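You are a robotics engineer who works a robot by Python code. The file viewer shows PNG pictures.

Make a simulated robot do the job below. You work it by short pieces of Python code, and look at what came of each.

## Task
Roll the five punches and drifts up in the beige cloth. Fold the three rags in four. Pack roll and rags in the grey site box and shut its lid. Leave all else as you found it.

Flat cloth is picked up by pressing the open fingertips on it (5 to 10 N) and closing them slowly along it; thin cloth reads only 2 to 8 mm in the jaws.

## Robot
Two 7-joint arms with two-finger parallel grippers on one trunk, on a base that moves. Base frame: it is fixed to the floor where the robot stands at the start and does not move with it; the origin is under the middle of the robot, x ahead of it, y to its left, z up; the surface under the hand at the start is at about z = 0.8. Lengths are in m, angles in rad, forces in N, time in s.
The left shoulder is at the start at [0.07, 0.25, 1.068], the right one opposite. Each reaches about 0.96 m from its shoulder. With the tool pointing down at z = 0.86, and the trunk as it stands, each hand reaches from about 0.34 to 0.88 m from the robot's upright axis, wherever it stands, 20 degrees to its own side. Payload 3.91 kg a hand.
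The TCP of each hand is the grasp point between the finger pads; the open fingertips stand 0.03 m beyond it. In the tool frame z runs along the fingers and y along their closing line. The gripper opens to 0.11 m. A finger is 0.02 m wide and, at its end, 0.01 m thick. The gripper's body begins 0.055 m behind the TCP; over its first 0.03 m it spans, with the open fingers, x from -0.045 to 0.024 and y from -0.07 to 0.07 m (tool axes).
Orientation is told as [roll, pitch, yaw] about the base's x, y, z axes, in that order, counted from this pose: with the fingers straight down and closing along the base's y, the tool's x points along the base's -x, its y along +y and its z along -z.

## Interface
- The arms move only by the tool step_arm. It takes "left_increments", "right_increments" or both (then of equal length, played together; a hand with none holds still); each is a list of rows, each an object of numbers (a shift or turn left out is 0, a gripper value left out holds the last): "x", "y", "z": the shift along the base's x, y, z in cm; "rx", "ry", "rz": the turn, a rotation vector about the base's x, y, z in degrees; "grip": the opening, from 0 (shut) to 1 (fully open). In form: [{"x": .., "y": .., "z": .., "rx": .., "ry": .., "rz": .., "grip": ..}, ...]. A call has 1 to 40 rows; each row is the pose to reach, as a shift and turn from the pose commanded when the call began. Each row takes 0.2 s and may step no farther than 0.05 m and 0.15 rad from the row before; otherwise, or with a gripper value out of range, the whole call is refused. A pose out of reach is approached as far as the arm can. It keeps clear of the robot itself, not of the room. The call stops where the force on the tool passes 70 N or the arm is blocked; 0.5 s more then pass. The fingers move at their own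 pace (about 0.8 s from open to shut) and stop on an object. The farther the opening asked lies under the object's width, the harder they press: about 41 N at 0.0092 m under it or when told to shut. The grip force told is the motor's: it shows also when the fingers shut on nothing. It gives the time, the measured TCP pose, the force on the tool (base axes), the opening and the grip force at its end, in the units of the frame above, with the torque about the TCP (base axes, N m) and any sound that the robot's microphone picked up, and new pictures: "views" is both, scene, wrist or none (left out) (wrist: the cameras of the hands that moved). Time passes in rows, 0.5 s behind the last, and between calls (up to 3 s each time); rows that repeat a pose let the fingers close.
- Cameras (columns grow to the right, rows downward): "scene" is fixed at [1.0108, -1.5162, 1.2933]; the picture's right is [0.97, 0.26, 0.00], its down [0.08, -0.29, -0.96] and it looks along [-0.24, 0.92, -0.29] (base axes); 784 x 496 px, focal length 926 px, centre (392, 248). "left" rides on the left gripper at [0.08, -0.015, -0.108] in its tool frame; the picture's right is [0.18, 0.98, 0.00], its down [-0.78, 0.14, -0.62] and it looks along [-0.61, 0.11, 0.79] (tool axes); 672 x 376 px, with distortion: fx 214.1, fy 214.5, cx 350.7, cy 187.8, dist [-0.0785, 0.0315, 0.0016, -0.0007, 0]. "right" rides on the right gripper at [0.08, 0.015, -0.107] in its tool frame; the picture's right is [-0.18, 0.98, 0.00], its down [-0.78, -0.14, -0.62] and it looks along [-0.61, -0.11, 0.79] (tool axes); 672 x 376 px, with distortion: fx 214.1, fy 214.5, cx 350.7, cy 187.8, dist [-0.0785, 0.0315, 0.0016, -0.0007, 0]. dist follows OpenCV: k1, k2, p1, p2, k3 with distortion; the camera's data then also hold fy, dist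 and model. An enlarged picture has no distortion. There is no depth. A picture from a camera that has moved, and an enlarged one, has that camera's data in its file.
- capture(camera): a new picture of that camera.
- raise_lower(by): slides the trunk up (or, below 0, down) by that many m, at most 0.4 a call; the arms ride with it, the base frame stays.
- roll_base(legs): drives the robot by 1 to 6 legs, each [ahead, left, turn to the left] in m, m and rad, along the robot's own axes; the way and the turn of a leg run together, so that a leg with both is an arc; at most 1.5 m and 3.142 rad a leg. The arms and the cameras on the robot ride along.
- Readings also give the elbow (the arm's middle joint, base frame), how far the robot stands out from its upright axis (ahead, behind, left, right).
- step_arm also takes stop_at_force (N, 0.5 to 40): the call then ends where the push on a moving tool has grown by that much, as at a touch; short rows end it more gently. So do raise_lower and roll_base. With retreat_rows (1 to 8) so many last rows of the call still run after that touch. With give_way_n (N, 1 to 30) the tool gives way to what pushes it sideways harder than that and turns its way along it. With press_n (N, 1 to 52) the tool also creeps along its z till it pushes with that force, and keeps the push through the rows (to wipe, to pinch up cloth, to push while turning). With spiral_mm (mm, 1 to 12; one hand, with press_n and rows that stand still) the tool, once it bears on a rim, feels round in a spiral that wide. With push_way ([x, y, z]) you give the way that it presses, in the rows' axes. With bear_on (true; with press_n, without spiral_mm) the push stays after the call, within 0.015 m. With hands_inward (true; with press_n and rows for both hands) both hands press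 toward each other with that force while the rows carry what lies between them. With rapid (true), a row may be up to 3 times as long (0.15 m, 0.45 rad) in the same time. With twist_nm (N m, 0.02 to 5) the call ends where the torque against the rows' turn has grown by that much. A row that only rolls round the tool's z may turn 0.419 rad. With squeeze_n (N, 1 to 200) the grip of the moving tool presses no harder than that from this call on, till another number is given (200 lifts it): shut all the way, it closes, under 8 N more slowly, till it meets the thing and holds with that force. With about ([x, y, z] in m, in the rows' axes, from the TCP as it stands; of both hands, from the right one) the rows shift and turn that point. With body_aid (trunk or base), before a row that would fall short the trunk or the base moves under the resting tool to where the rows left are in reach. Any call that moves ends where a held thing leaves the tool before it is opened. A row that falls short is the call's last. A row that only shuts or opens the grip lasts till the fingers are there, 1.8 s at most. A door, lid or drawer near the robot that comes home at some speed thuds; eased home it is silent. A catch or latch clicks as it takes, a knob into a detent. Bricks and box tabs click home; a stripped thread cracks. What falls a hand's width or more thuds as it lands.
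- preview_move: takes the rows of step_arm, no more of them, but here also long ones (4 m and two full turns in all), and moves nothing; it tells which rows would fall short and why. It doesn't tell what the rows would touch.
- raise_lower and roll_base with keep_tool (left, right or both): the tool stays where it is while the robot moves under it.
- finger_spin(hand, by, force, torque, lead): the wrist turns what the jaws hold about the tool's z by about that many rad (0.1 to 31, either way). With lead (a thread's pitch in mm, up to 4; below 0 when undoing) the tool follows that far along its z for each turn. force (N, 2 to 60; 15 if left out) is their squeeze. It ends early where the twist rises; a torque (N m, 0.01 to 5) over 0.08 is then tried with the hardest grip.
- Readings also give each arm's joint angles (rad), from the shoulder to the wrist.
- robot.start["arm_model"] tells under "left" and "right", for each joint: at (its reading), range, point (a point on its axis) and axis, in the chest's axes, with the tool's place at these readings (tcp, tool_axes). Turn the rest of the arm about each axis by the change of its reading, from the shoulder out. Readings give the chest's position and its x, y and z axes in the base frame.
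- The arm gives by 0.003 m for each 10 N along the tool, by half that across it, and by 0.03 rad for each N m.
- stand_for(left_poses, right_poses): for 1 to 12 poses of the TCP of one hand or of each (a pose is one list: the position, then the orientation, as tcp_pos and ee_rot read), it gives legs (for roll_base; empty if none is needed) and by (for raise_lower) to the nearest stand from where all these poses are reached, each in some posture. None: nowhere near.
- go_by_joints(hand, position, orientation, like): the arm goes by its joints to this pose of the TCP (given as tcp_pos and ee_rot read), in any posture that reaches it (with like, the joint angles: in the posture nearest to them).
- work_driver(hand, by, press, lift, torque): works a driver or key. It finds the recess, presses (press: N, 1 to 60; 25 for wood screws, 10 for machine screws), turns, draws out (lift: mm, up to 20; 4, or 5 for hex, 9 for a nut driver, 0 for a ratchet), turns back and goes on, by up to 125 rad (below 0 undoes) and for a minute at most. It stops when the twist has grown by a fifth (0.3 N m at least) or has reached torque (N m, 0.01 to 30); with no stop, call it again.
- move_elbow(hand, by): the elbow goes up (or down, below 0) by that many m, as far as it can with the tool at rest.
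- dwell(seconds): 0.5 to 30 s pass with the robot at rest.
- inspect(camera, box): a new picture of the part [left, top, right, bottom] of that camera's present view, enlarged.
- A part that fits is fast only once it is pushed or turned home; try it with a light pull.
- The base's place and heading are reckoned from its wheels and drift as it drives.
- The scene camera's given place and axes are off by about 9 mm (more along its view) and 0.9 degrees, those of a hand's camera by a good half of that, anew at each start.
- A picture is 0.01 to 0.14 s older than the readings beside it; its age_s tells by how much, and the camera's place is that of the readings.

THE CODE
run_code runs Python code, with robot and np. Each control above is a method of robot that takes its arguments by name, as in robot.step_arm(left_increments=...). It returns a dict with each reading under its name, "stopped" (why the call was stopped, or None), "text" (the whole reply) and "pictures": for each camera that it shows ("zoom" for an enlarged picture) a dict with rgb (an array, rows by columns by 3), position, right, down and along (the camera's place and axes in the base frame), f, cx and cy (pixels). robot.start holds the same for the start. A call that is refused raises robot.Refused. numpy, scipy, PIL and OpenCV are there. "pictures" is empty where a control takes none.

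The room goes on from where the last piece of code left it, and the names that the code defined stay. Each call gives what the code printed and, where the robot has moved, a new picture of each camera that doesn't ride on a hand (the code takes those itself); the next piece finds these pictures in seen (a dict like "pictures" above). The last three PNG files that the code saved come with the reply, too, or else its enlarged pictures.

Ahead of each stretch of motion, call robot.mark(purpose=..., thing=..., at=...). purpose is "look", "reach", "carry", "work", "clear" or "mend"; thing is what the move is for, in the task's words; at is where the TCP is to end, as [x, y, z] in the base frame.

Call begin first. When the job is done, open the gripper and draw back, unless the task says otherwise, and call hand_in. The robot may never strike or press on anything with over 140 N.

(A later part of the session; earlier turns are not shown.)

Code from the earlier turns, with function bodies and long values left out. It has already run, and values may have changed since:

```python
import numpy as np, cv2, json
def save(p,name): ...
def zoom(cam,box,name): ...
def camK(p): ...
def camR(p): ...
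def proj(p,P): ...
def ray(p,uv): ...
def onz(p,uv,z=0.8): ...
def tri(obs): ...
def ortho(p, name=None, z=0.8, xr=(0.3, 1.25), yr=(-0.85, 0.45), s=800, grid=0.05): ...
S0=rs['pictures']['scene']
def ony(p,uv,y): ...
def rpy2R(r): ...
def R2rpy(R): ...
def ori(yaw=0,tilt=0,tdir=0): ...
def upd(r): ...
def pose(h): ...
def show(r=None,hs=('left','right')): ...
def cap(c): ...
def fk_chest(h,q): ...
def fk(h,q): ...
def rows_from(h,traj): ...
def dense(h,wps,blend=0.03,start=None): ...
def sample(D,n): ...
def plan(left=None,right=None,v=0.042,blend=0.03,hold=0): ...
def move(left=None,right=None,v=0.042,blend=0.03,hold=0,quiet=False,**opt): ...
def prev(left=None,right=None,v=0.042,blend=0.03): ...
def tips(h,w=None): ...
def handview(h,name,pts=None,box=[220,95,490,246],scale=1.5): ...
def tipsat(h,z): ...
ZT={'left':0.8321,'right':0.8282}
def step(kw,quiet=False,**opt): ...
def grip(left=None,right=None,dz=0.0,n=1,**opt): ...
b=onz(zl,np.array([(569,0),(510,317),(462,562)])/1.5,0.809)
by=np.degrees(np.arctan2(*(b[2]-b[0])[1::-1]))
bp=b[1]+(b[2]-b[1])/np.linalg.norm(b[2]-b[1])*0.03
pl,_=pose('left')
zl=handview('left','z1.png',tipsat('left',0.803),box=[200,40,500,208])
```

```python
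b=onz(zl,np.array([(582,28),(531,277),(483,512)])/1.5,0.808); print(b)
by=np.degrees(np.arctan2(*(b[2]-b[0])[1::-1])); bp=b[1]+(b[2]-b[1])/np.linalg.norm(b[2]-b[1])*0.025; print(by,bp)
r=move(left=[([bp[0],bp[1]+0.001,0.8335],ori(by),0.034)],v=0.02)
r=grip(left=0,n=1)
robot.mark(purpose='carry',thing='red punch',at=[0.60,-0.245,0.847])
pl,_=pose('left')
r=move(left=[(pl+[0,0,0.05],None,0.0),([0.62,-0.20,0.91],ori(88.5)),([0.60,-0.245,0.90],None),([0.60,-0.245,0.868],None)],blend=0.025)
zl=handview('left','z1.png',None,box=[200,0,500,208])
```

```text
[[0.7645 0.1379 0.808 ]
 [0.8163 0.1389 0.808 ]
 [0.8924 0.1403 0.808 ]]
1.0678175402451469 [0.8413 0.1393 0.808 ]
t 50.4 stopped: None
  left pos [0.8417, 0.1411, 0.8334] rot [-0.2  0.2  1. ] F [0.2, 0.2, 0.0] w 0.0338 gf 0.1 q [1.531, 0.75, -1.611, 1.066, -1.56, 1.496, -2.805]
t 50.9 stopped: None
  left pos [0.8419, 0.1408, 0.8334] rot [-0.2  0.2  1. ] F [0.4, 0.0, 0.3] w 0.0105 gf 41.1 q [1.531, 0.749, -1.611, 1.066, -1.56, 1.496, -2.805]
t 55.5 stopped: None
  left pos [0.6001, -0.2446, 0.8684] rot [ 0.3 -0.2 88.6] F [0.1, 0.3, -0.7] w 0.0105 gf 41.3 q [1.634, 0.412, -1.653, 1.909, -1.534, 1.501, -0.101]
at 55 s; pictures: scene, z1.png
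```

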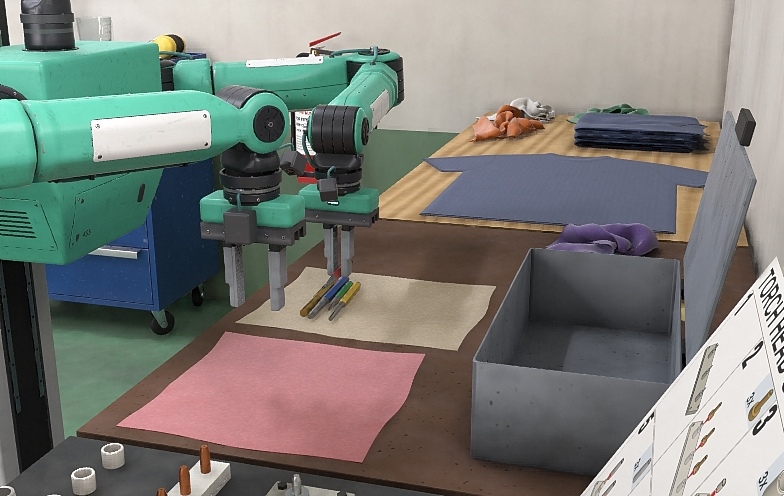

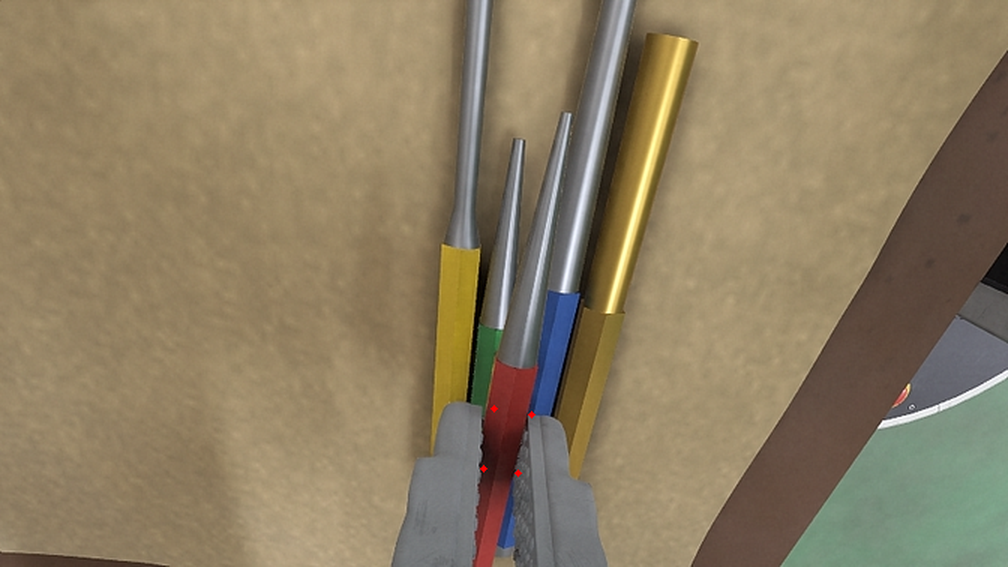

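```python
P=onz(zl,np.array([(461,247),(496,328),(564,292),(604,312)])/1.5,0.809); print(P)
xr_=(P[1,0]+P[2,0])/2+0.001
r=move(left=[([xr_,-0.243,0.8485],ori(88.5))],v=0.01)
robot.mark(purpose='clear',thing='red punch',at=[0.56,-0.16,0.89])
r=grip(left=0.02,n=2)
zs=zoom('scene',[250,240,450,340],'z2.png')
pl,_=pose('left')
for yl,yr in((90,-90),(60,-60),(45,-45),(0,0)):
    print(yl); prev([(pl+[0,0,0.04],None),([0.51,-0.14,0.88],ori(yl)),([0.505,-0.14,0.832],None)],[([0.505,-0.36,0.88],ori(yr)),([0.503,-0.362,0.828],None)])
```

```text
[[ 0.6191 -0.2872  0.809 ]
 [ 0.6063 -0.2662  0.809 ]
 [ 0.5881 -0.2797  0.809 ]
 [ 0.5751 -0.2758  0.809 ]]
t 56.5 stopped: None
  left pos [0.5978, -0.2434, 0.8482] rot [-0.2  0.1 88.6] F [0.1, 0.0, -0.7] w 0.0105 gf 41.0 q [1.606, 0.417, -1.674, 1.922, -1.58, 1.473, -0.089]
t 57.3 stopped: None
  left pos [0.5976, -0.2434, 0.8487] rot [-0.2  0.1 88.6] F [0.2, 0.1, 0.2] w 0.0205 gf 0.0 q [1.606, 0.417, -1.674, 1.922, -1.578, 1.475, -0.089]
90
every row is in reach
60
every row is in reach
45
every row is in reach
0
every row is in reach
at 57 s; pictures: scene, z2.png
```

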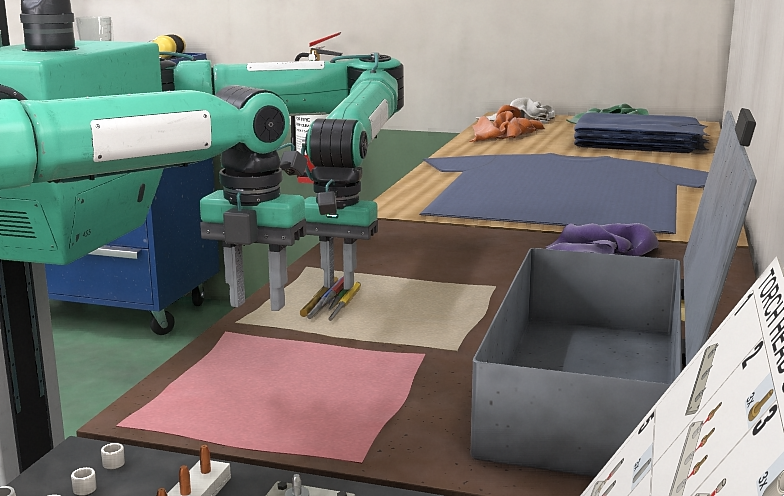

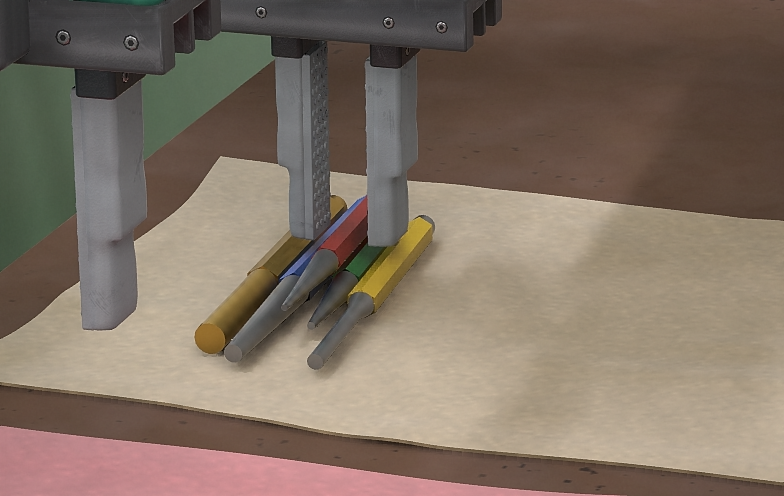

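```python
S1=cap('scene'); S1b=dict(S1); S1b['position']=np.array(S1['position'])-np.array([0.1037,-0.2725,0])
print('chest pts at start',tri([(S0,(183,128)),(S1b,(166,158))]),tri([(S0,(165,185)),(S1b,(146,226))]))
robot.mark(purpose='reach',thing='beige cloth, near edge',at=[0.502,-0.15,0.832])
pl,_=pose('left')
r=move([(pl+[0,0,0.04],None,0.02),([0.515,-0.15,0.885],ori(15),0.036),([0.505,-0.149,0.865],ori(0),0.036)],[([0.515,-0.37,0.885],ori(-15),0.036),([0.50,-0.357,0.862],ori(0),0.036)])
zl=handview('left','z1.png',tipsat('left',0.802),box=[200,40,500,208]); zr=handview('right','z2.png',tipsat('right',0.80),box=[200,40,500,208])
```

```text
chest pts at start (array([0.1365, 0.1601, 0.9752]), [0.0015711622651692907, 0.0015711622651693737]) (array([0.1219, 0.0995, 0.8706]), [0.0027865004755670236, 0.00278650047556714])
t 61.4 stopped: None
  left pos [0.5049, -0.149, 0.8642] rot [ 0.1  0.1 -0.1] F [0.2, 0.1, 0.2] w 0.0357 gf 0.0 q [1.604, 0.693, -1.646, 2.302, -1.59, 1.515, -1.534]
  right pos [0.5001, -0.3568, 0.8621] rot [ 0.  -0.1  0.2] F [0.1, 0.1, -0.3] w 0.0357 gf 0.0 q [1.733, 0.574, -1.782, 2.274, -1.552, 1.391, -1.463]
at 61 s; pictures: scene, z1.png, z2.png
```

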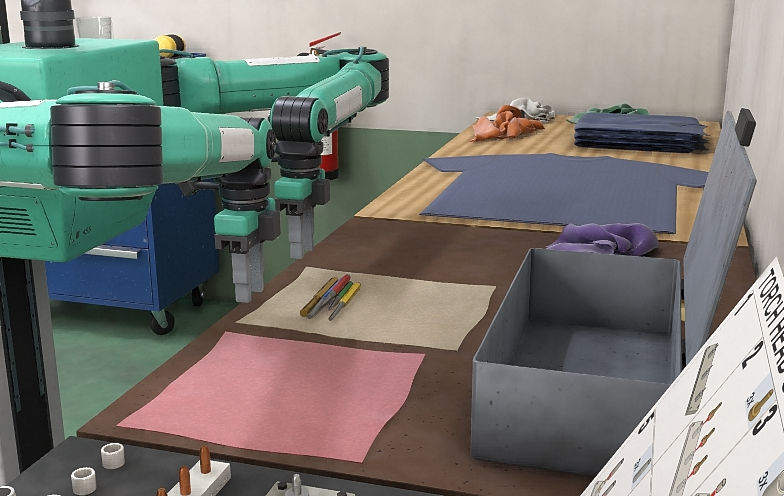

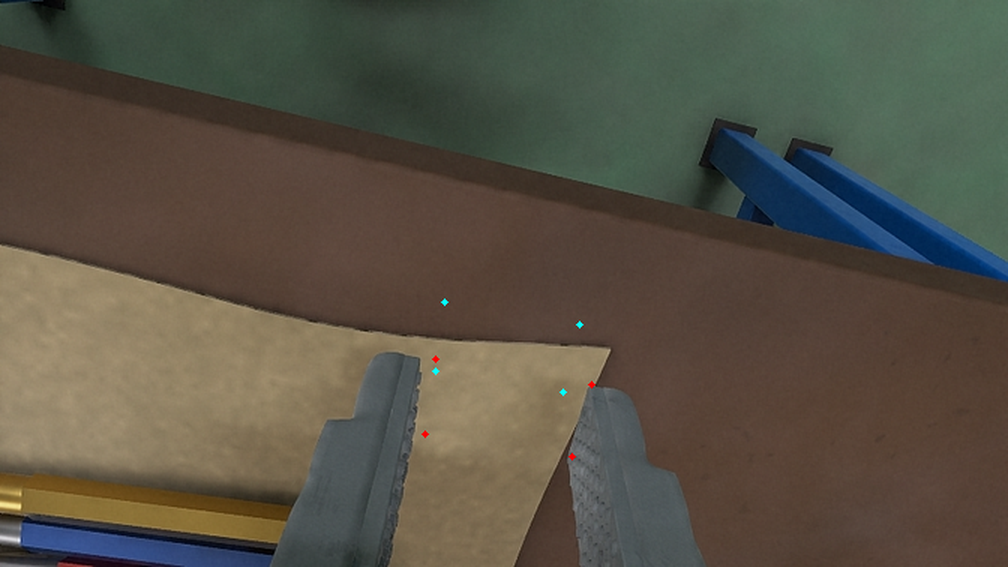

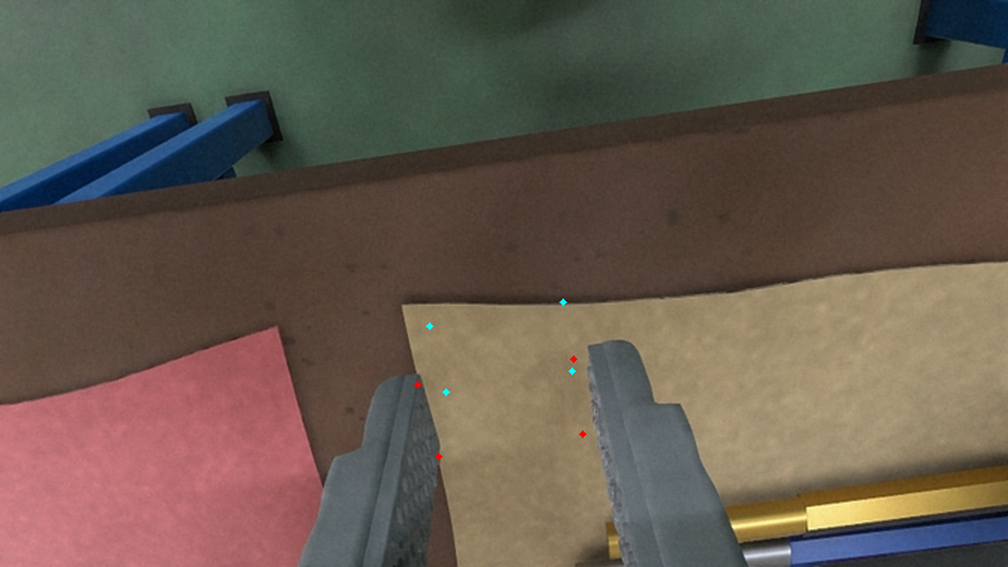

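```python
cl=onz(zl,np.array([(610,348),(445,338)])/1.5,0.803); cr=onz(zr,np.array([(402,304),(563,302)])/1.5,0.80); print(cl,cr)
W0=0.036
pL=np.array([cl[1,0]+0.008,cl[0,1]-0.009-W0/2,ZT['left']+0.003]); pR=np.array([cr[1,0]+0.007,cr[0,1]+0.009+W0/2,ZT['right']+0.003]); print(pL,pR)
r=move([(pL,ori(0),W0)],[(pR,ori(0),W0)],v=0.02)
def pinch(dirs,W0,n=6,press=7,pre=3,frac=0.5):
    """dirs: hand -> unit vector toward the finger that is to stay put"""
    kw={}
    for h,d in dirs.items():
        rows=[dict(grip=W0/0.11)]*pre
        for k in range(1,n+1):
            w=W0*(1-k/n); s=np.array(d,float)*(W0-max(w,0.003))*frac*100
            rows.append(dict(x=float(s[0]),y=float(s[1]),grip=float(w/0.11)))
        rows+= [rows[-1]]*2
        kw[h+'_increments']=rows
    return step(kw,press_n=press)
robot.mark(purpose='work',thing='beige cloth, near edge',at=pL.tolist())
r=pinch({'left':(0,-1),'right':(0,1)},W0)
zl=handview('left','z1.png',None,box=[200,40,500,208]); zr=handview('right','z2.png',None,box=[200,40,500,208]); zs=zoom('scene',[200,230,420,350],'z3.png')
```

```text
[[ 0.4995 -0.1216  0.803 ]
 [ 0.5043 -0.1654  0.803 ]] [[ 0.4834 -0.3801  0.8   ]
 [ 0.4902 -0.3389  0.8   ]]
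[ 0.5123 -0.1486  0.8351] [ 0.4972 -0.3531  0.8312]
t 62.5 stopped: None
  left pos [0.5128, -0.1489, 0.8356] rot [ 0.1  0.1 -0.2] F [0.0, 0.4, -0.1] w 0.0357 gf 0.1 q [1.553, 0.689, -1.682, 2.274, -1.663, 1.489, -1.553]
  right pos [0.4972, -0.3533, 0.831] rot [ 0.  -0.1  0.2] F [0.1, 0.0, -0.1] w 0.0357 gf 0.2 q [1.676, 0.557, -1.822, 2.271, -1.635, 1.365, -1.436]
t 64.9 stopped: None
  left pos [0.5118, -0.1649, 0.833] rot [ 0.2 -0.2 -0.2] F [0.1, 1.8, 7.2] w 0.0028 gf 29.5 q [1.543, 0.641, -1.681, 2.257, -1.674, 1.491, -1.52]
  right pos [0.4975, -0.3367, 0.8301] rot [-0.1 -0.4  0. ] F [0.7, -1.2, 7.0] w 0.0019 gf 40.8 q [1.669, 0.508, -1.813, 2.244, -1.635, 1.368, -1.408]
at 66 s; pictures: scene, z1.png, z2.png, z3.png
```

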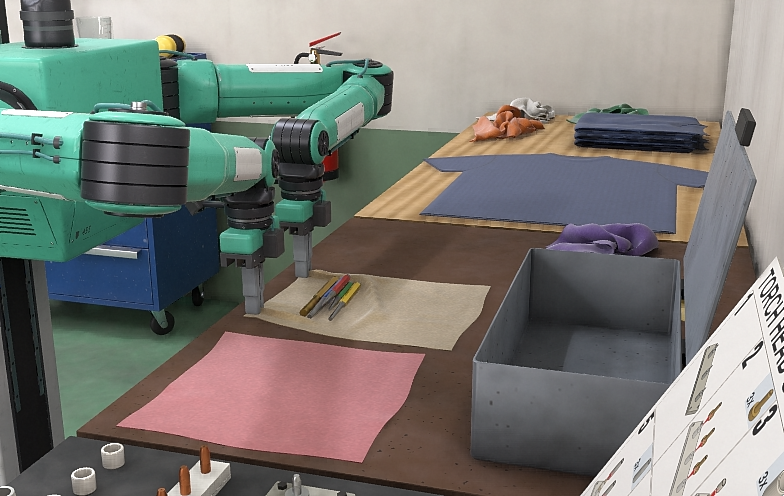

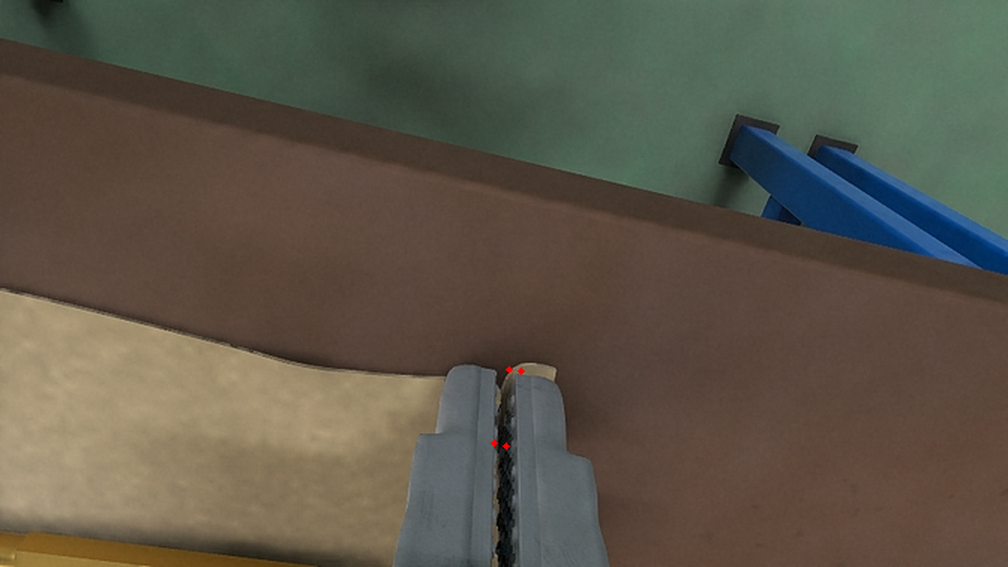

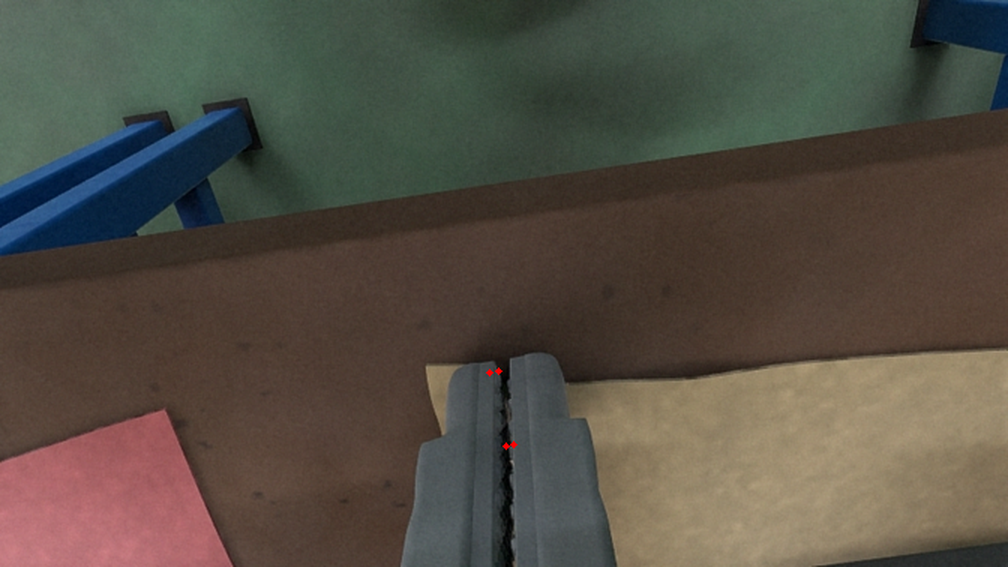

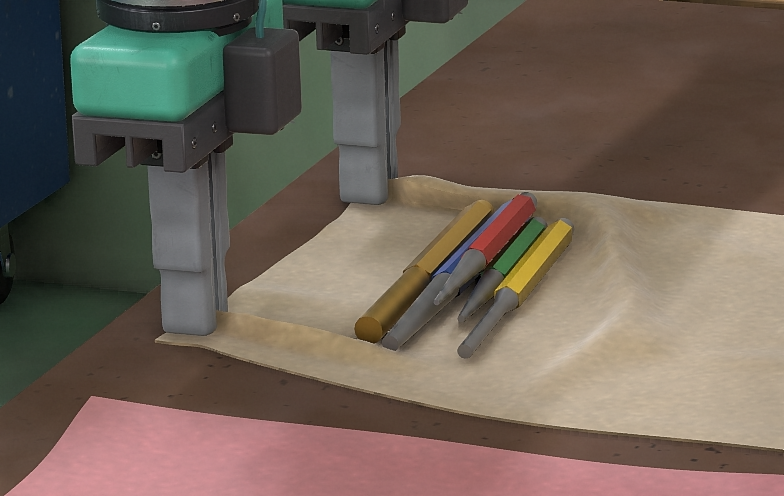

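```python
def tipw(h,x,y,hgt,R,g=None):
    """waypoint from the fingertips' middle, hgt above the bench"""
    t=np.array([x,y,ZT[h]-0.03+hgt]); return (t-R[:,2]*0.03,R,g)
pl,_=pose('left'); pr,_=pose('right')
arc=[(0.018,0.038,-3),(0.055,0.062,-12),(0.095,0.058,-24),(0.128,0.042,-35),(0.148,0.028,-42)]
Lw=[tipw('left',pl[0]+dx-0.006*dx/0.148,pl[1],hh,ori(0,t,0)) for dx,hh,t in arc]
Rw=[tipw('right',pr[0]+dx+0.004*dx/0.148,pr[1]-0.002,hh,ori(0,t,0)) for dx,hh,t in arc]
prev(Lw,Rw,v=0.018,blend=0.015)
robot.mark(purpose='work',thing='beige cloth, near edge over the punches',at=Lw[-1][0].tolist())
r=move(Lw,Rw,v=0.018,blend=0.015)
zl=handview('left','z1.png',None,box=[100,0,560,258]); zr=handview('right','z2.png',None,box=[140,0,600,258]); zs=zoom('scene',[230,220,470,370],'z3.png')
```

```text
every row is in reach
t 69.7 stopped: None
  left pos [0.6745, -0.1649, 0.8505] rot [-0.1 42.   0.1] F [-0.8, 0.5, 0.8] w 0.0028 gf 29.1 q [1.541, 0.379, -1.716, 1.278, -0.974, 1.862, -2.196]
  right pos [0.6692, -0.3384, 0.8457] rot [ 0.2 42.3  0.1] F [-0.2, 0.6, 0.1] w 0.0019 gf 41.2 q [1.524, 0.307, -1.705, 1.246, -0.967, 1.848, -2.162]
at 70 s; pictures: scene, z1.png, z2.png, z3.png
```

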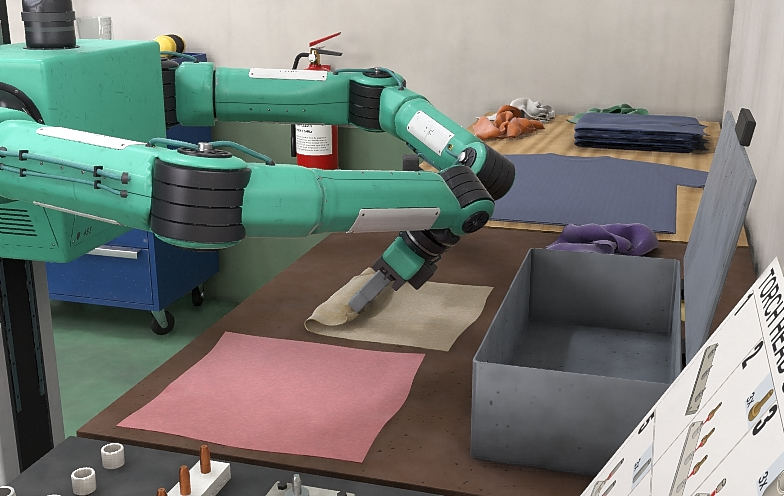

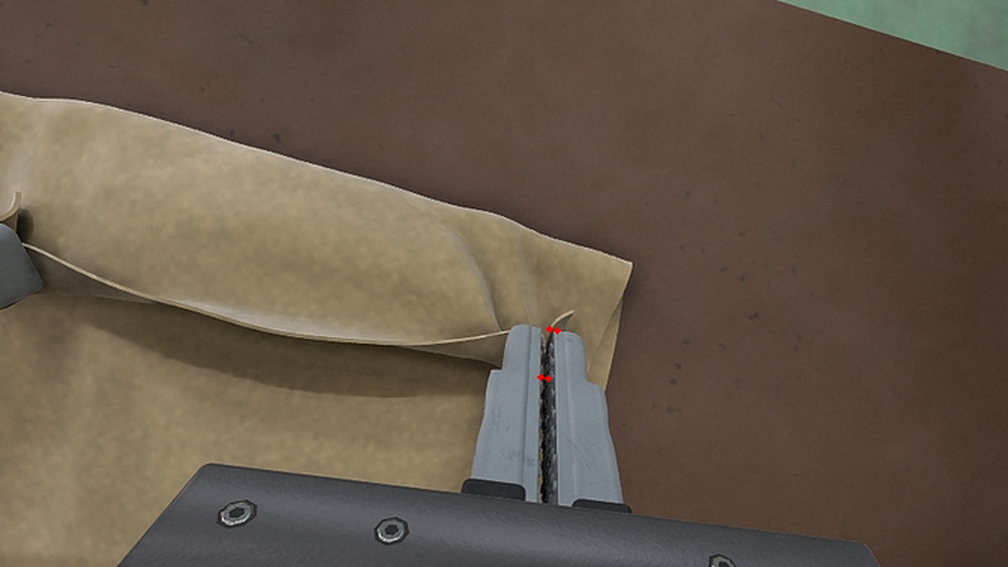

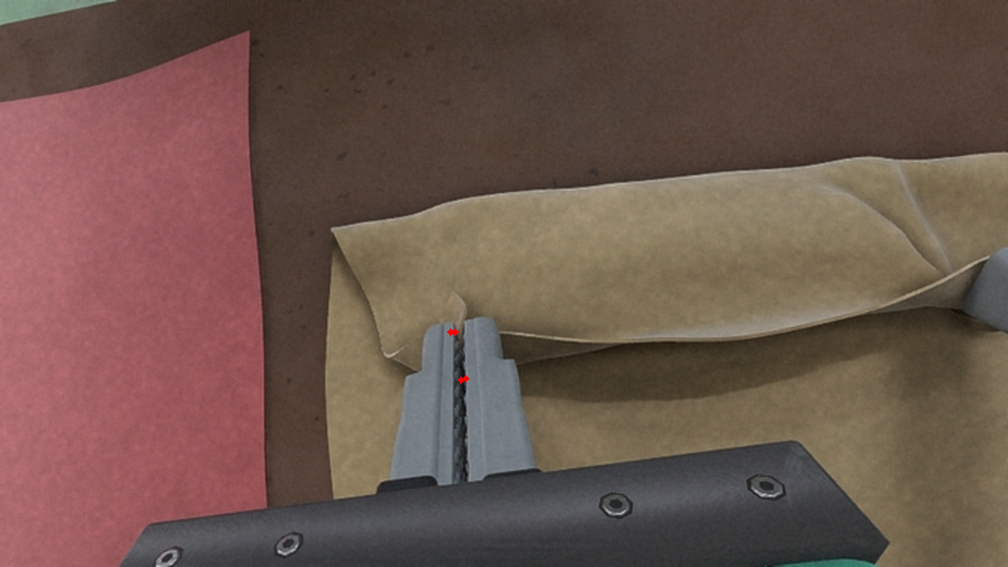

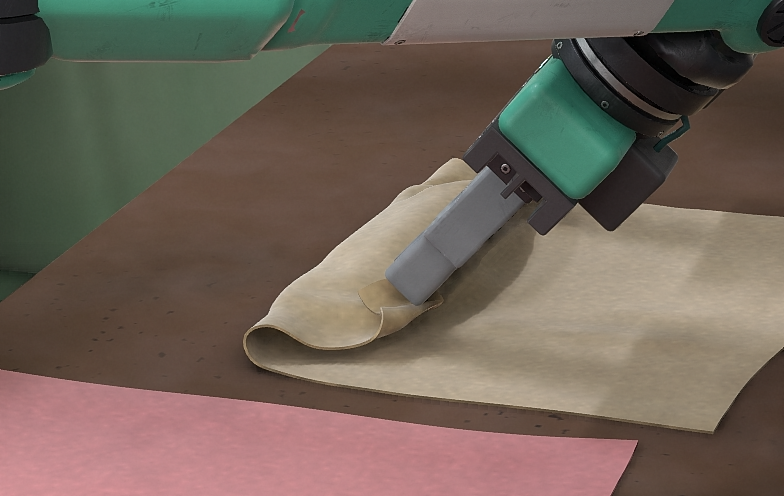

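```python
def tip(h):
    p,R=pose(h); t=p+R[:,2]*0.03; return np.array([t[0],t[1],t[2]-(ZT[h]-0.03)])
tl,tr=tip('left'),tip('right'); print(tl,tr)
r=move([tipw('left',tl[0]+0.008,tl[1],0.014,ori(0,-44,0))],[tipw('right',tr[0]+0.008,tr[1],0.014,ori(0,-44,0))],v=0.012)
robot.mark(purpose='clear',thing='beige cloth, near edge',at=[0.75,-0.16,0.89])
tl,tr=tip('left'),tip('right')
r=move([tipw('left',tl[0]+0.003,tl[1]+0.012,0.014,ori(0,-44,0),0.036)],[tipw('right',tr[0]+0.003,tr[1]-0.012,0.014,ori(0,-44,0),0.036)],v=0.008,hold=1)
robot.mark(purpose='reach',thing='beige cloth, far edge',at=[0.80,-0.165,0.835])
r=move([tipw('left',tl[0]+0.04,tl[1]+0.012,0.03,ori(0,-35,0),0.036),tipw('left',0.795,-0.168,0.04,ori(0),0.036)],[tipw('right',tr[0]+0.04,tr[1]-0.012,0.03,ori(0,-35,0),0.036),tipw('right',0.79,-0.372,0.04,ori(0),0.036)],v=0.03)
zl=handview('left','z1.png',tipsat('left',0.802),box=[150,0,550,225]); zr=handview('right','z2.png',tipsat('right',0.80),box=[150,0,550,225]); zs=zoom('scene',[270,230,510,380],'z3.png')
```

```text
[ 0.6544 -0.165   0.0261] [ 0.649  -0.3383  0.0253]
t 70.6 stopped: None
  left pos [0.683, -0.1661, 0.8376] rot [-0.2 44.2  0.1] F [-0.8, 0.6, 1.6] w 0.0028 gf 28.5 q [1.548, 0.339, -1.789, 1.199, -0.925, 1.861, -2.258]
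  right pos [0.6783, -0.3383, 0.8339] rot [-0.5 44.1 -0.4] F [0.0, 0.9, 0.0] w 0.0019 gf 40.8 q [1.501, 0.276, -1.716, 1.169, -0.969, 1.878, -2.199]
t 71.9 stopped: None
  left pos [0.6861, -0.1536, 0.8373] rot [ 0.  43.8 -0.3] F [-0.4, 1.0, 0.6] w 0.0357 gf 0.1 q [1.55, 0.358, -1.789, 1.201, -0.942, 1.869, -2.281]
  right pos [0.6814, -0.3505, 0.8339] rot [ 0.3 43.9  0.1] F [0.2, 0.8, -0.3] w 0.036 gf 0.1 q [1.501, 0.3, -1.71, 1.176, -0.976, 1.88, -2.22]
t 74.4 stopped: None
  left pos [0.7955, -0.1682, 0.8725] rot [0.  0.5 0.2] F [0.0, 0.2, -0.1] w 0.0357 gf 0.1 q [1.712, 0.377, -1.812, 1.312, -1.391, 1.426, -2.229]
  right pos [0.7897, -0.3722, 0.8682] rot [0.2 0.  0.2] F [-0.1, 0.1, -0.3] w 0.036 gf 0.0 q [1.674, 0.394, -1.756, 1.342, -1.447, 1.445, -2.215]
at 74 s; pictures: scene, z1.png, z2.png, z3.png
```

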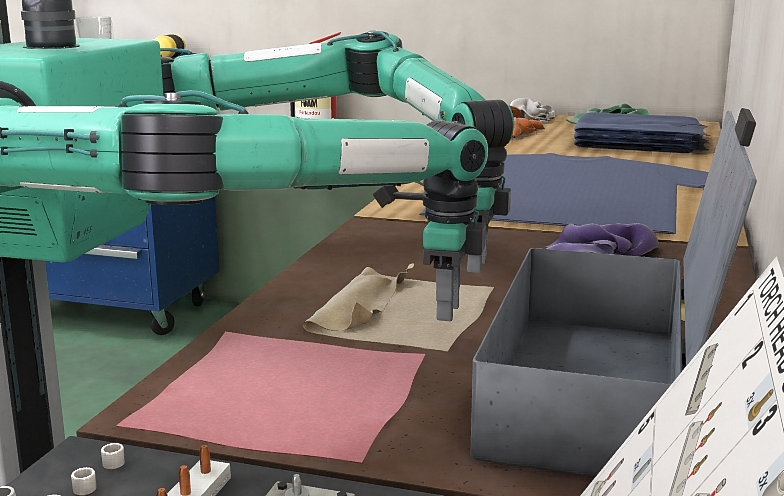

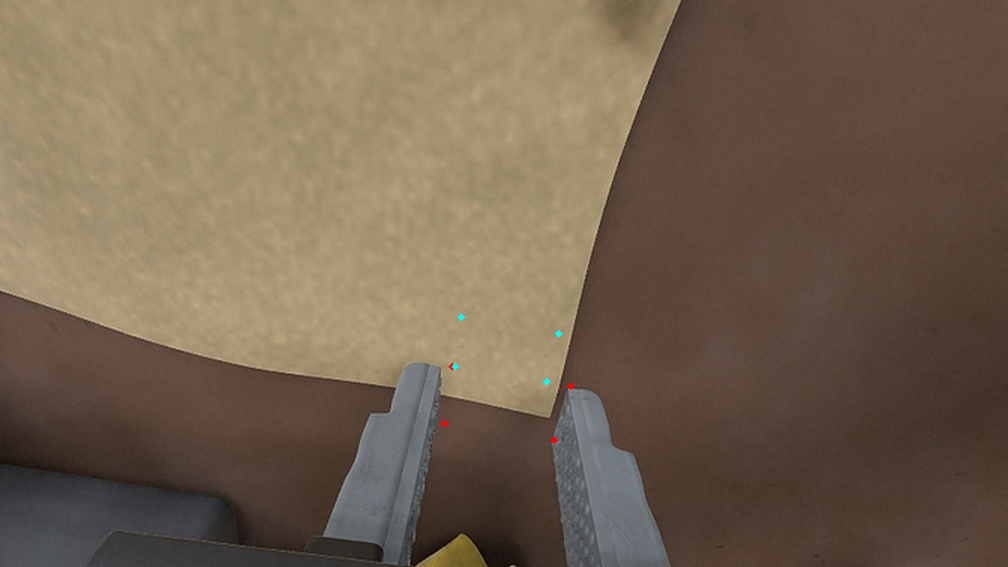

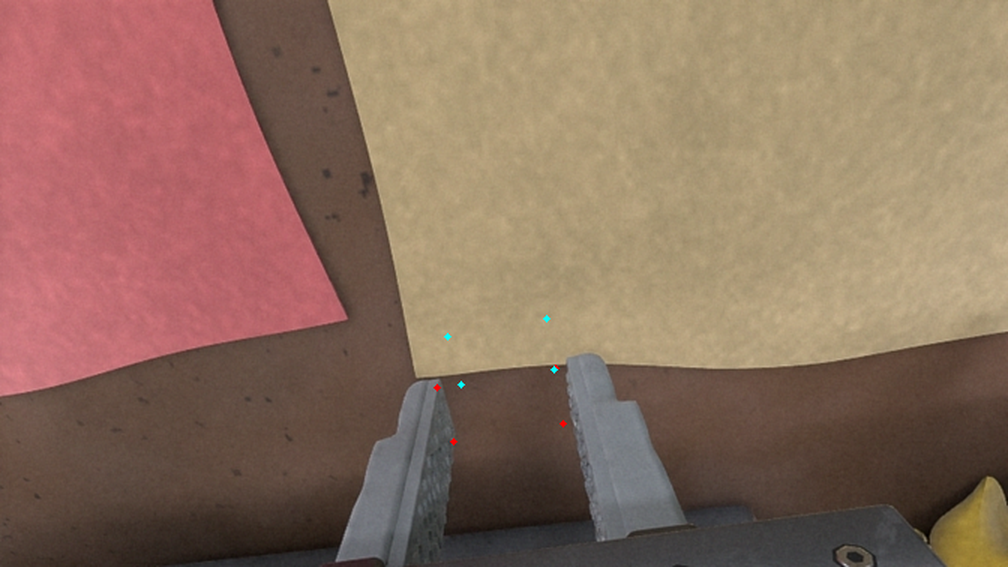

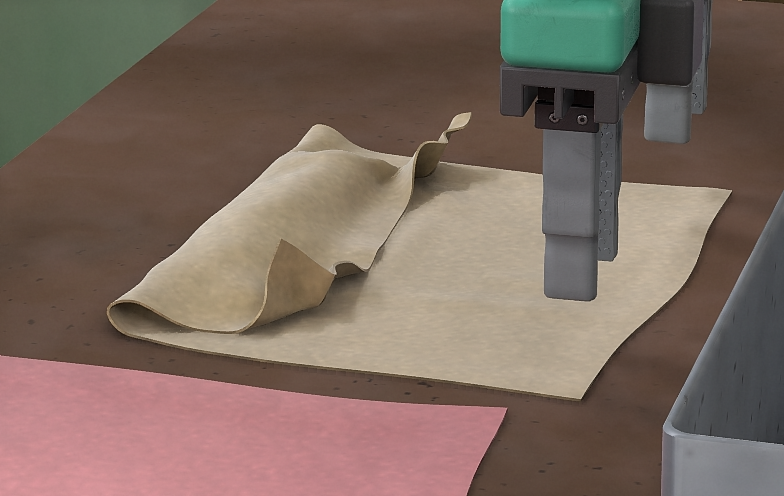

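```python
zs=zoom('scene',[280,240,460,354],'z3.png')
Lc=cap('left'); Rc=cap('right'); save(Lc,'l.png'); save(Rc,'r.png')
cl=onz(zl,np.array([(549,417),(443,396)])/1.5,0.803); cr=onz(zr,np.array([(416,377),(560,365)])/1.5,0.80); print(cl,cr)
```

```text
[[ 0.8199 -0.1457  0.803 ]
 [ 0.818  -0.1889  0.803 ]] [[ 0.7937 -0.4058  0.8   ]
 [ 0.7986 -0.3513  0.8   ]]
at 74 s; pictures: z3.png, l.png, r.png
```

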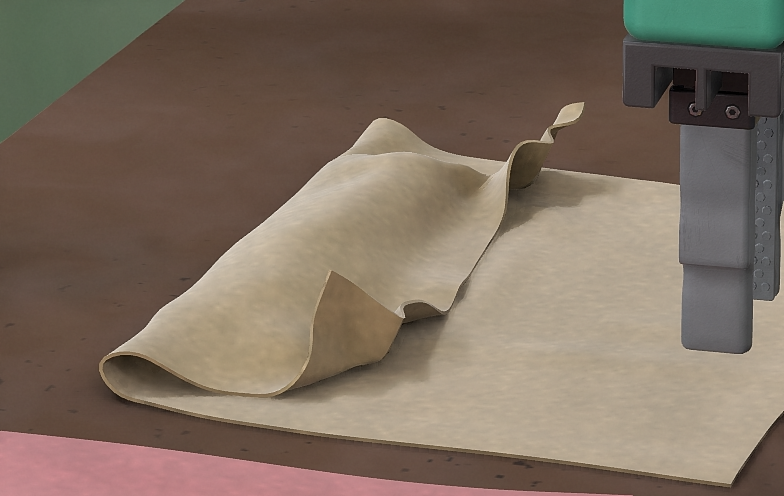

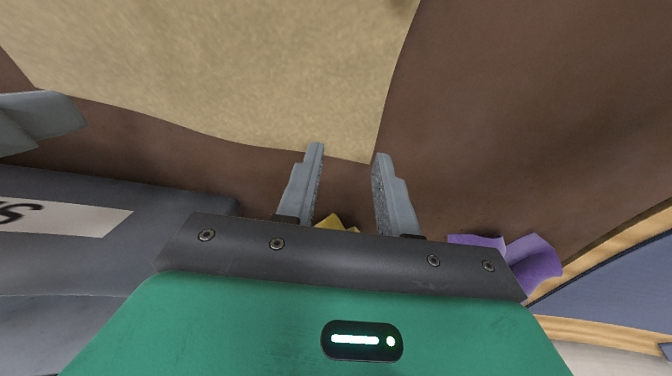

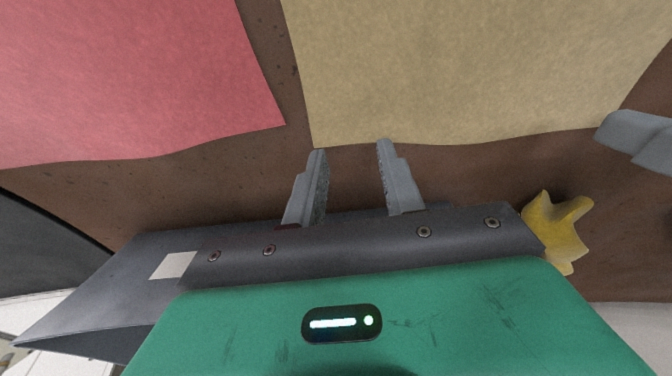

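```python
W0=0.028
pL=np.array([0.8195-0.005-W0/2,-0.159,ZT['left']+0.003]); pR=np.array([0.795-0.005-W0/2,-0.393,ZT['right']+0.003])
Lw=[(pL+[0,0,0.012],ori(88),W0),(pL,ori(88),W0)]; Rw=[(pR+[0,0,0.012],ori(-94),W0),(pR,ori(-94),W0)]
prev(Lw,Rw,blend=0.01)
robot.mark(purpose='reach',thing='beige cloth, far edge',at=pL.tolist())
r=move(Lw,Rw,blend=0.01)
zl=handview('left','z1.png',None,box=[230,70,470,205]); zr=handview('right','z2.png',None,box=[230,70,470,205])
```

```text
every row is in reach
t 77.9 stopped: None
  left pos [0.8003, -0.1585, 0.8346] rot [ 0.1 -0.2 88.2] F [0.2, 0.1, -0.1] w 0.0276 gf 0.1 q [1.703, 0.372, -1.904, 1.3, -1.375, 1.332, -0.714]
  right pos [0.7764, -0.3934, 0.8309] rot [ -0.2  -0.1 -94.2] F [-0.2, 0.3, -0.2] w 0.0279 gf 0.1 q [1.67, 0.443, -1.843, 1.41, -1.445, 1.36, -0.559]
at 78 s; pictures: scene, z1.png, z2.png
```

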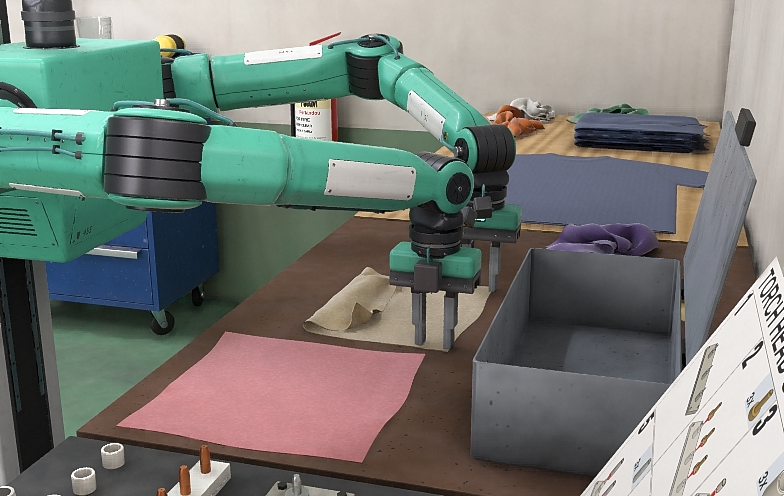

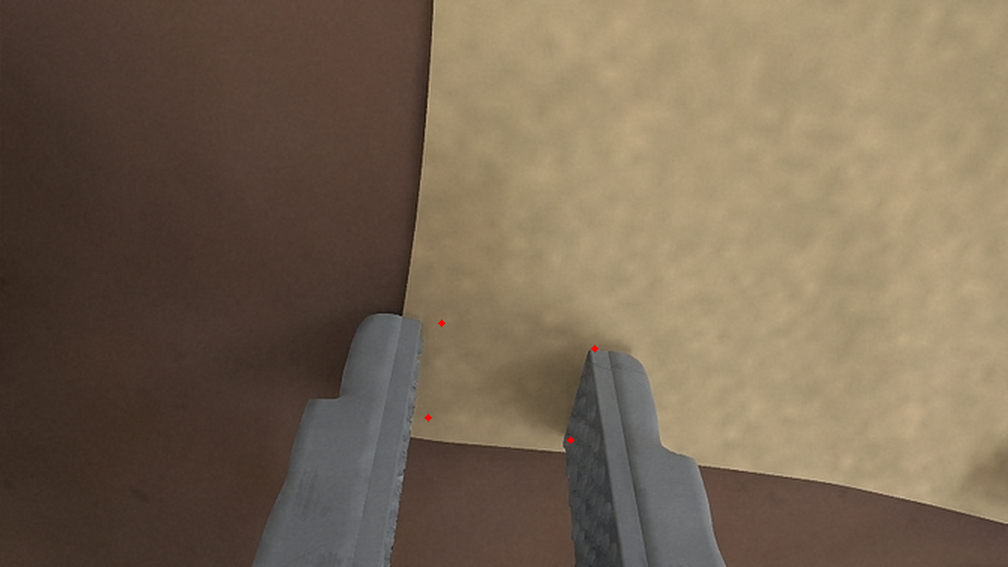

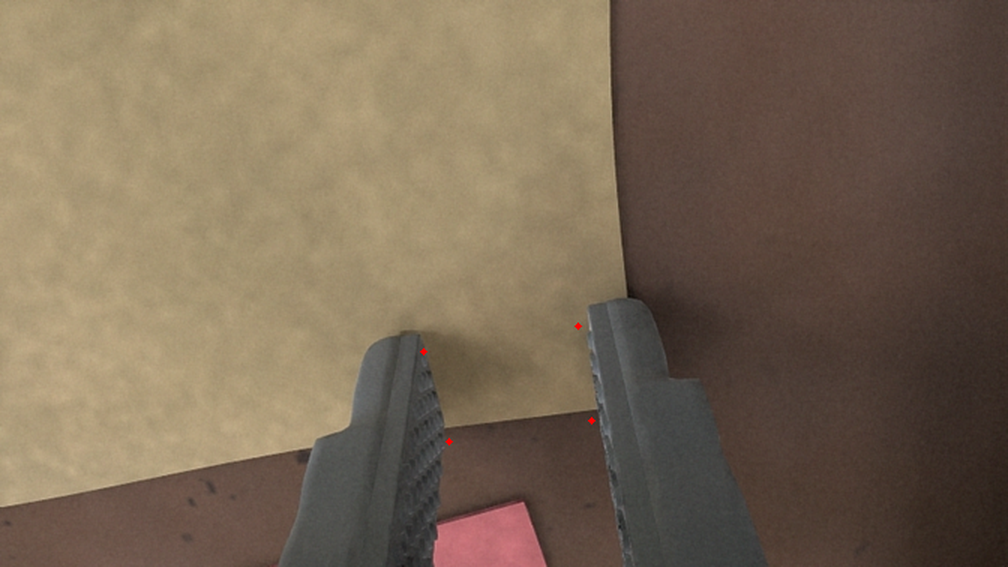

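```python
robot.mark(purpose='work',thing='beige cloth, far edge',at=pL.tolist())
r=pinch({'left':(-1,0),'right':(-1,0)},W0,n=5)
zl=handview('left','z1.png',None,box=[230,70,470,205]); zr=handview('right','z2.png',None,box=[230,70,470,205]); zs=zoom('scene',[280,230,520,380],'z3.png')
```

```text
t 80.1 stopped: None
  left pos [0.7884, -0.1594, 0.8335] rot [-0.4 -0.2 88.2] F [1.5, 0.1, 5.5] w 0.0022 gf 40.8 q [1.709, 0.389, -1.908, 1.354, -1.391, 1.319, -0.679]
  right pos [0.7636, -0.392, 0.8297] rot [  0.2   0.2 -94. ] F [1.7, 0.7, 7.9] w 0.0022 gf 39.3 q [1.672, 0.461, -1.845, 1.463, -1.459, 1.347, -0.525]
at 80 s; pictures: scene, z1.png, z2.png, z3.png
```

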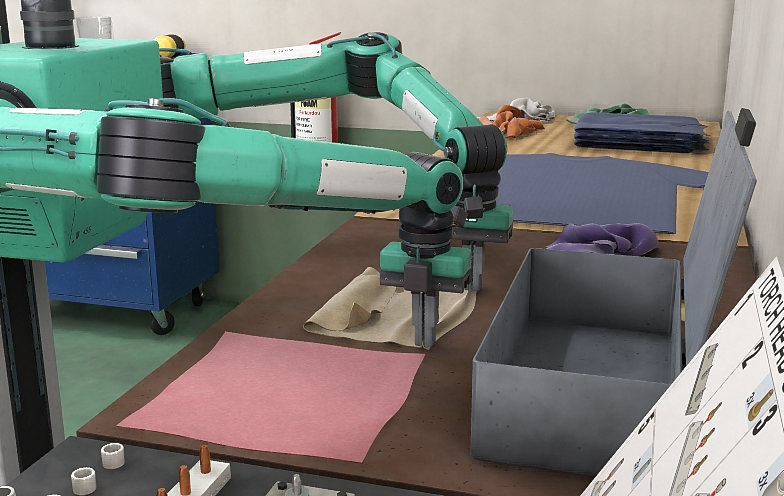

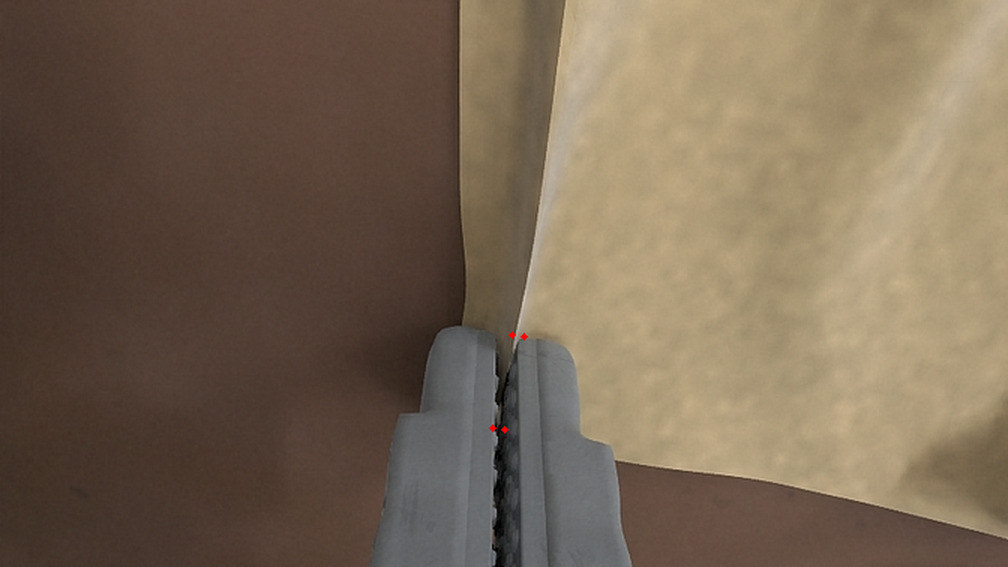

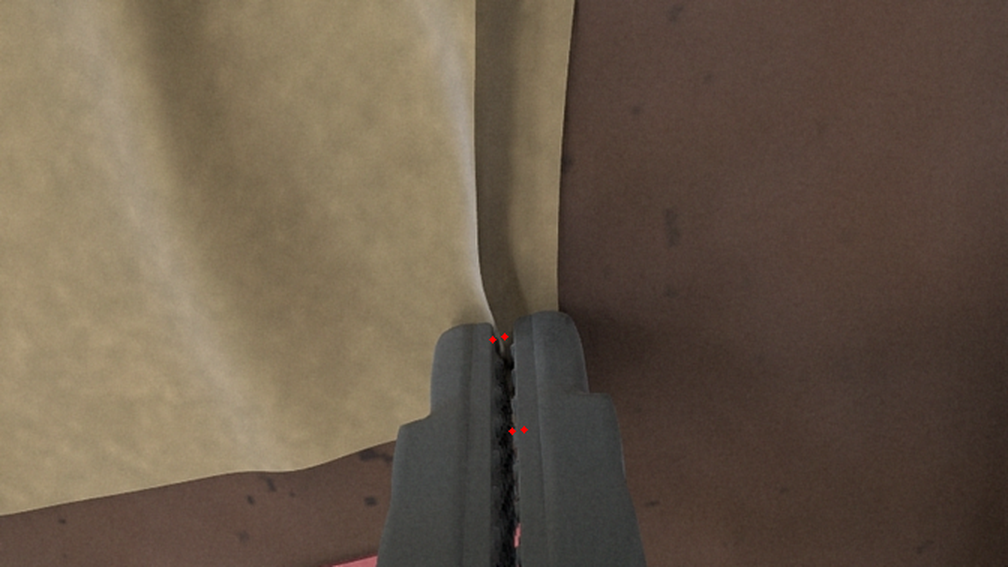

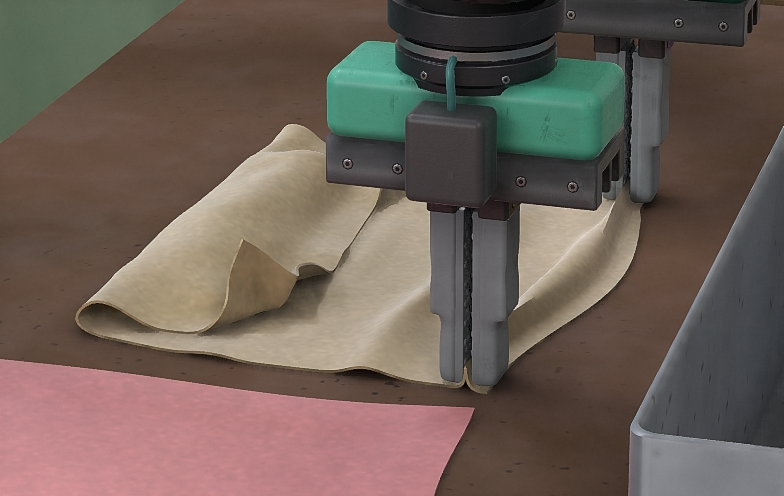

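```python
tl,tr=tip('left'),tip('right')
arc=[(0.08,0.06,3),(0.30,0.108,10),(0.54,0.118,18),(0.78,0.095,26),(0.94,0.05,33),(1.0,0.018,36)]
eL=np.array([0.512,-0.146]); eR=np.array([0.512,-0.380])
Lw=[tipw('left',*(tl[:2]+(eL-tl[:2])*u),hh,ori(88,t,0)) for u,hh,t in arc]
Rw=[tipw('right',*(tr[:2]+(eR-tr[:2])*u),hh,ori(-94+2*u,t,0)) for u,hh,t in arc]
prev(Lw,Rw,v=0.025,blend=0.02)
```

```text
left hand would fall short: row 16, 17, 18 (row 16: joint 4 at its end (1 is at the shoulder); short by 0.018 m and 0.035 rad; the last pose is in reach with the trunk moved by 0.1 m; with body_aid the robot looks for a place from which the rows are in reach)
right hand would fall short: row 16, 17, 18 (row 16: joint 4 at its end (1 is at the shoulder); short by 0.012 m and 0.017 rad; the last pose is in reach with the trunk moved by 0.05 m; with body_aid the robot looks for a place from which the rows are in reach)
at 80 s; pictures: scene
```

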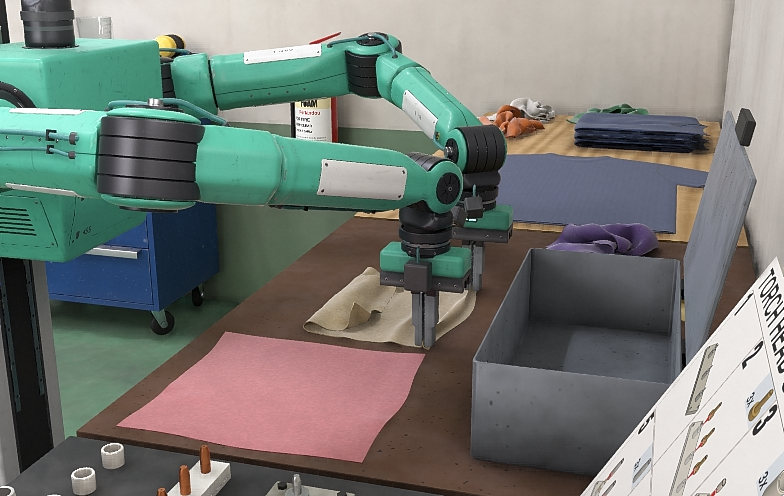

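```python
for tm in (26,22,18):
    arc=[(0.08,0.06,3),(0.30,0.108,9),(0.54,0.118,15),(0.78,0.095,tm-4),(0.94,0.05,tm),(1.0,0.018,tm)]
    Lw=[tipw('left',*(tl[:2]+(eL-tl[:2])*u),hh,ori(88,t,0)) for u,hh,t in arc]
    Rw=[tipw('right',*(tr[:2]+(eR-tr[:2])*u),hh,ori(-94+2*u,t,0)) for u,hh,t in arc]
    t=robot.preview_move(**plan(Lw,Rw,0.025,0.02))['text']; print(tm,t)
    if 'every row' in t: break
assert 'every row' in t
robot.mark(purpose='work',thing='beige cloth, long end round the punches',at=Lw[-1][0].tolist())
r=move(Lw,Rw,v=0.025,blend=0.02)
zl=handview('left','z1.png',None,box=[60,0,560,280]); zr=handview('right','z2.png',None,box=[140,0,640,280]); zs=zoom('scene',[220,230,460,380],'z3.png')
```

```text
26 every row is in reach
t 83.8 stopped: None
  left pos [0.4991, -0.1462, 0.8434] rot [-25.2  -1.1  88. ] F [0.8, -2.1, -0.2] w 0.0022 gf 41.1 q [1.855, 0.576, -2.051, 2.517, -2.117, 1.368, 0.424]
  right pos [0.4982, -0.3805, 0.84] rot [ 25.5   1.  -92.2] F [0.4, 2.0, -0.3] w 0.0022 gf 39.4 q [1.77, 0.559, -1.977, 2.501, -2.133, 1.438, 0.496]
at 84 s; pictures: scene, z1.png, z2.png, z3.png
```

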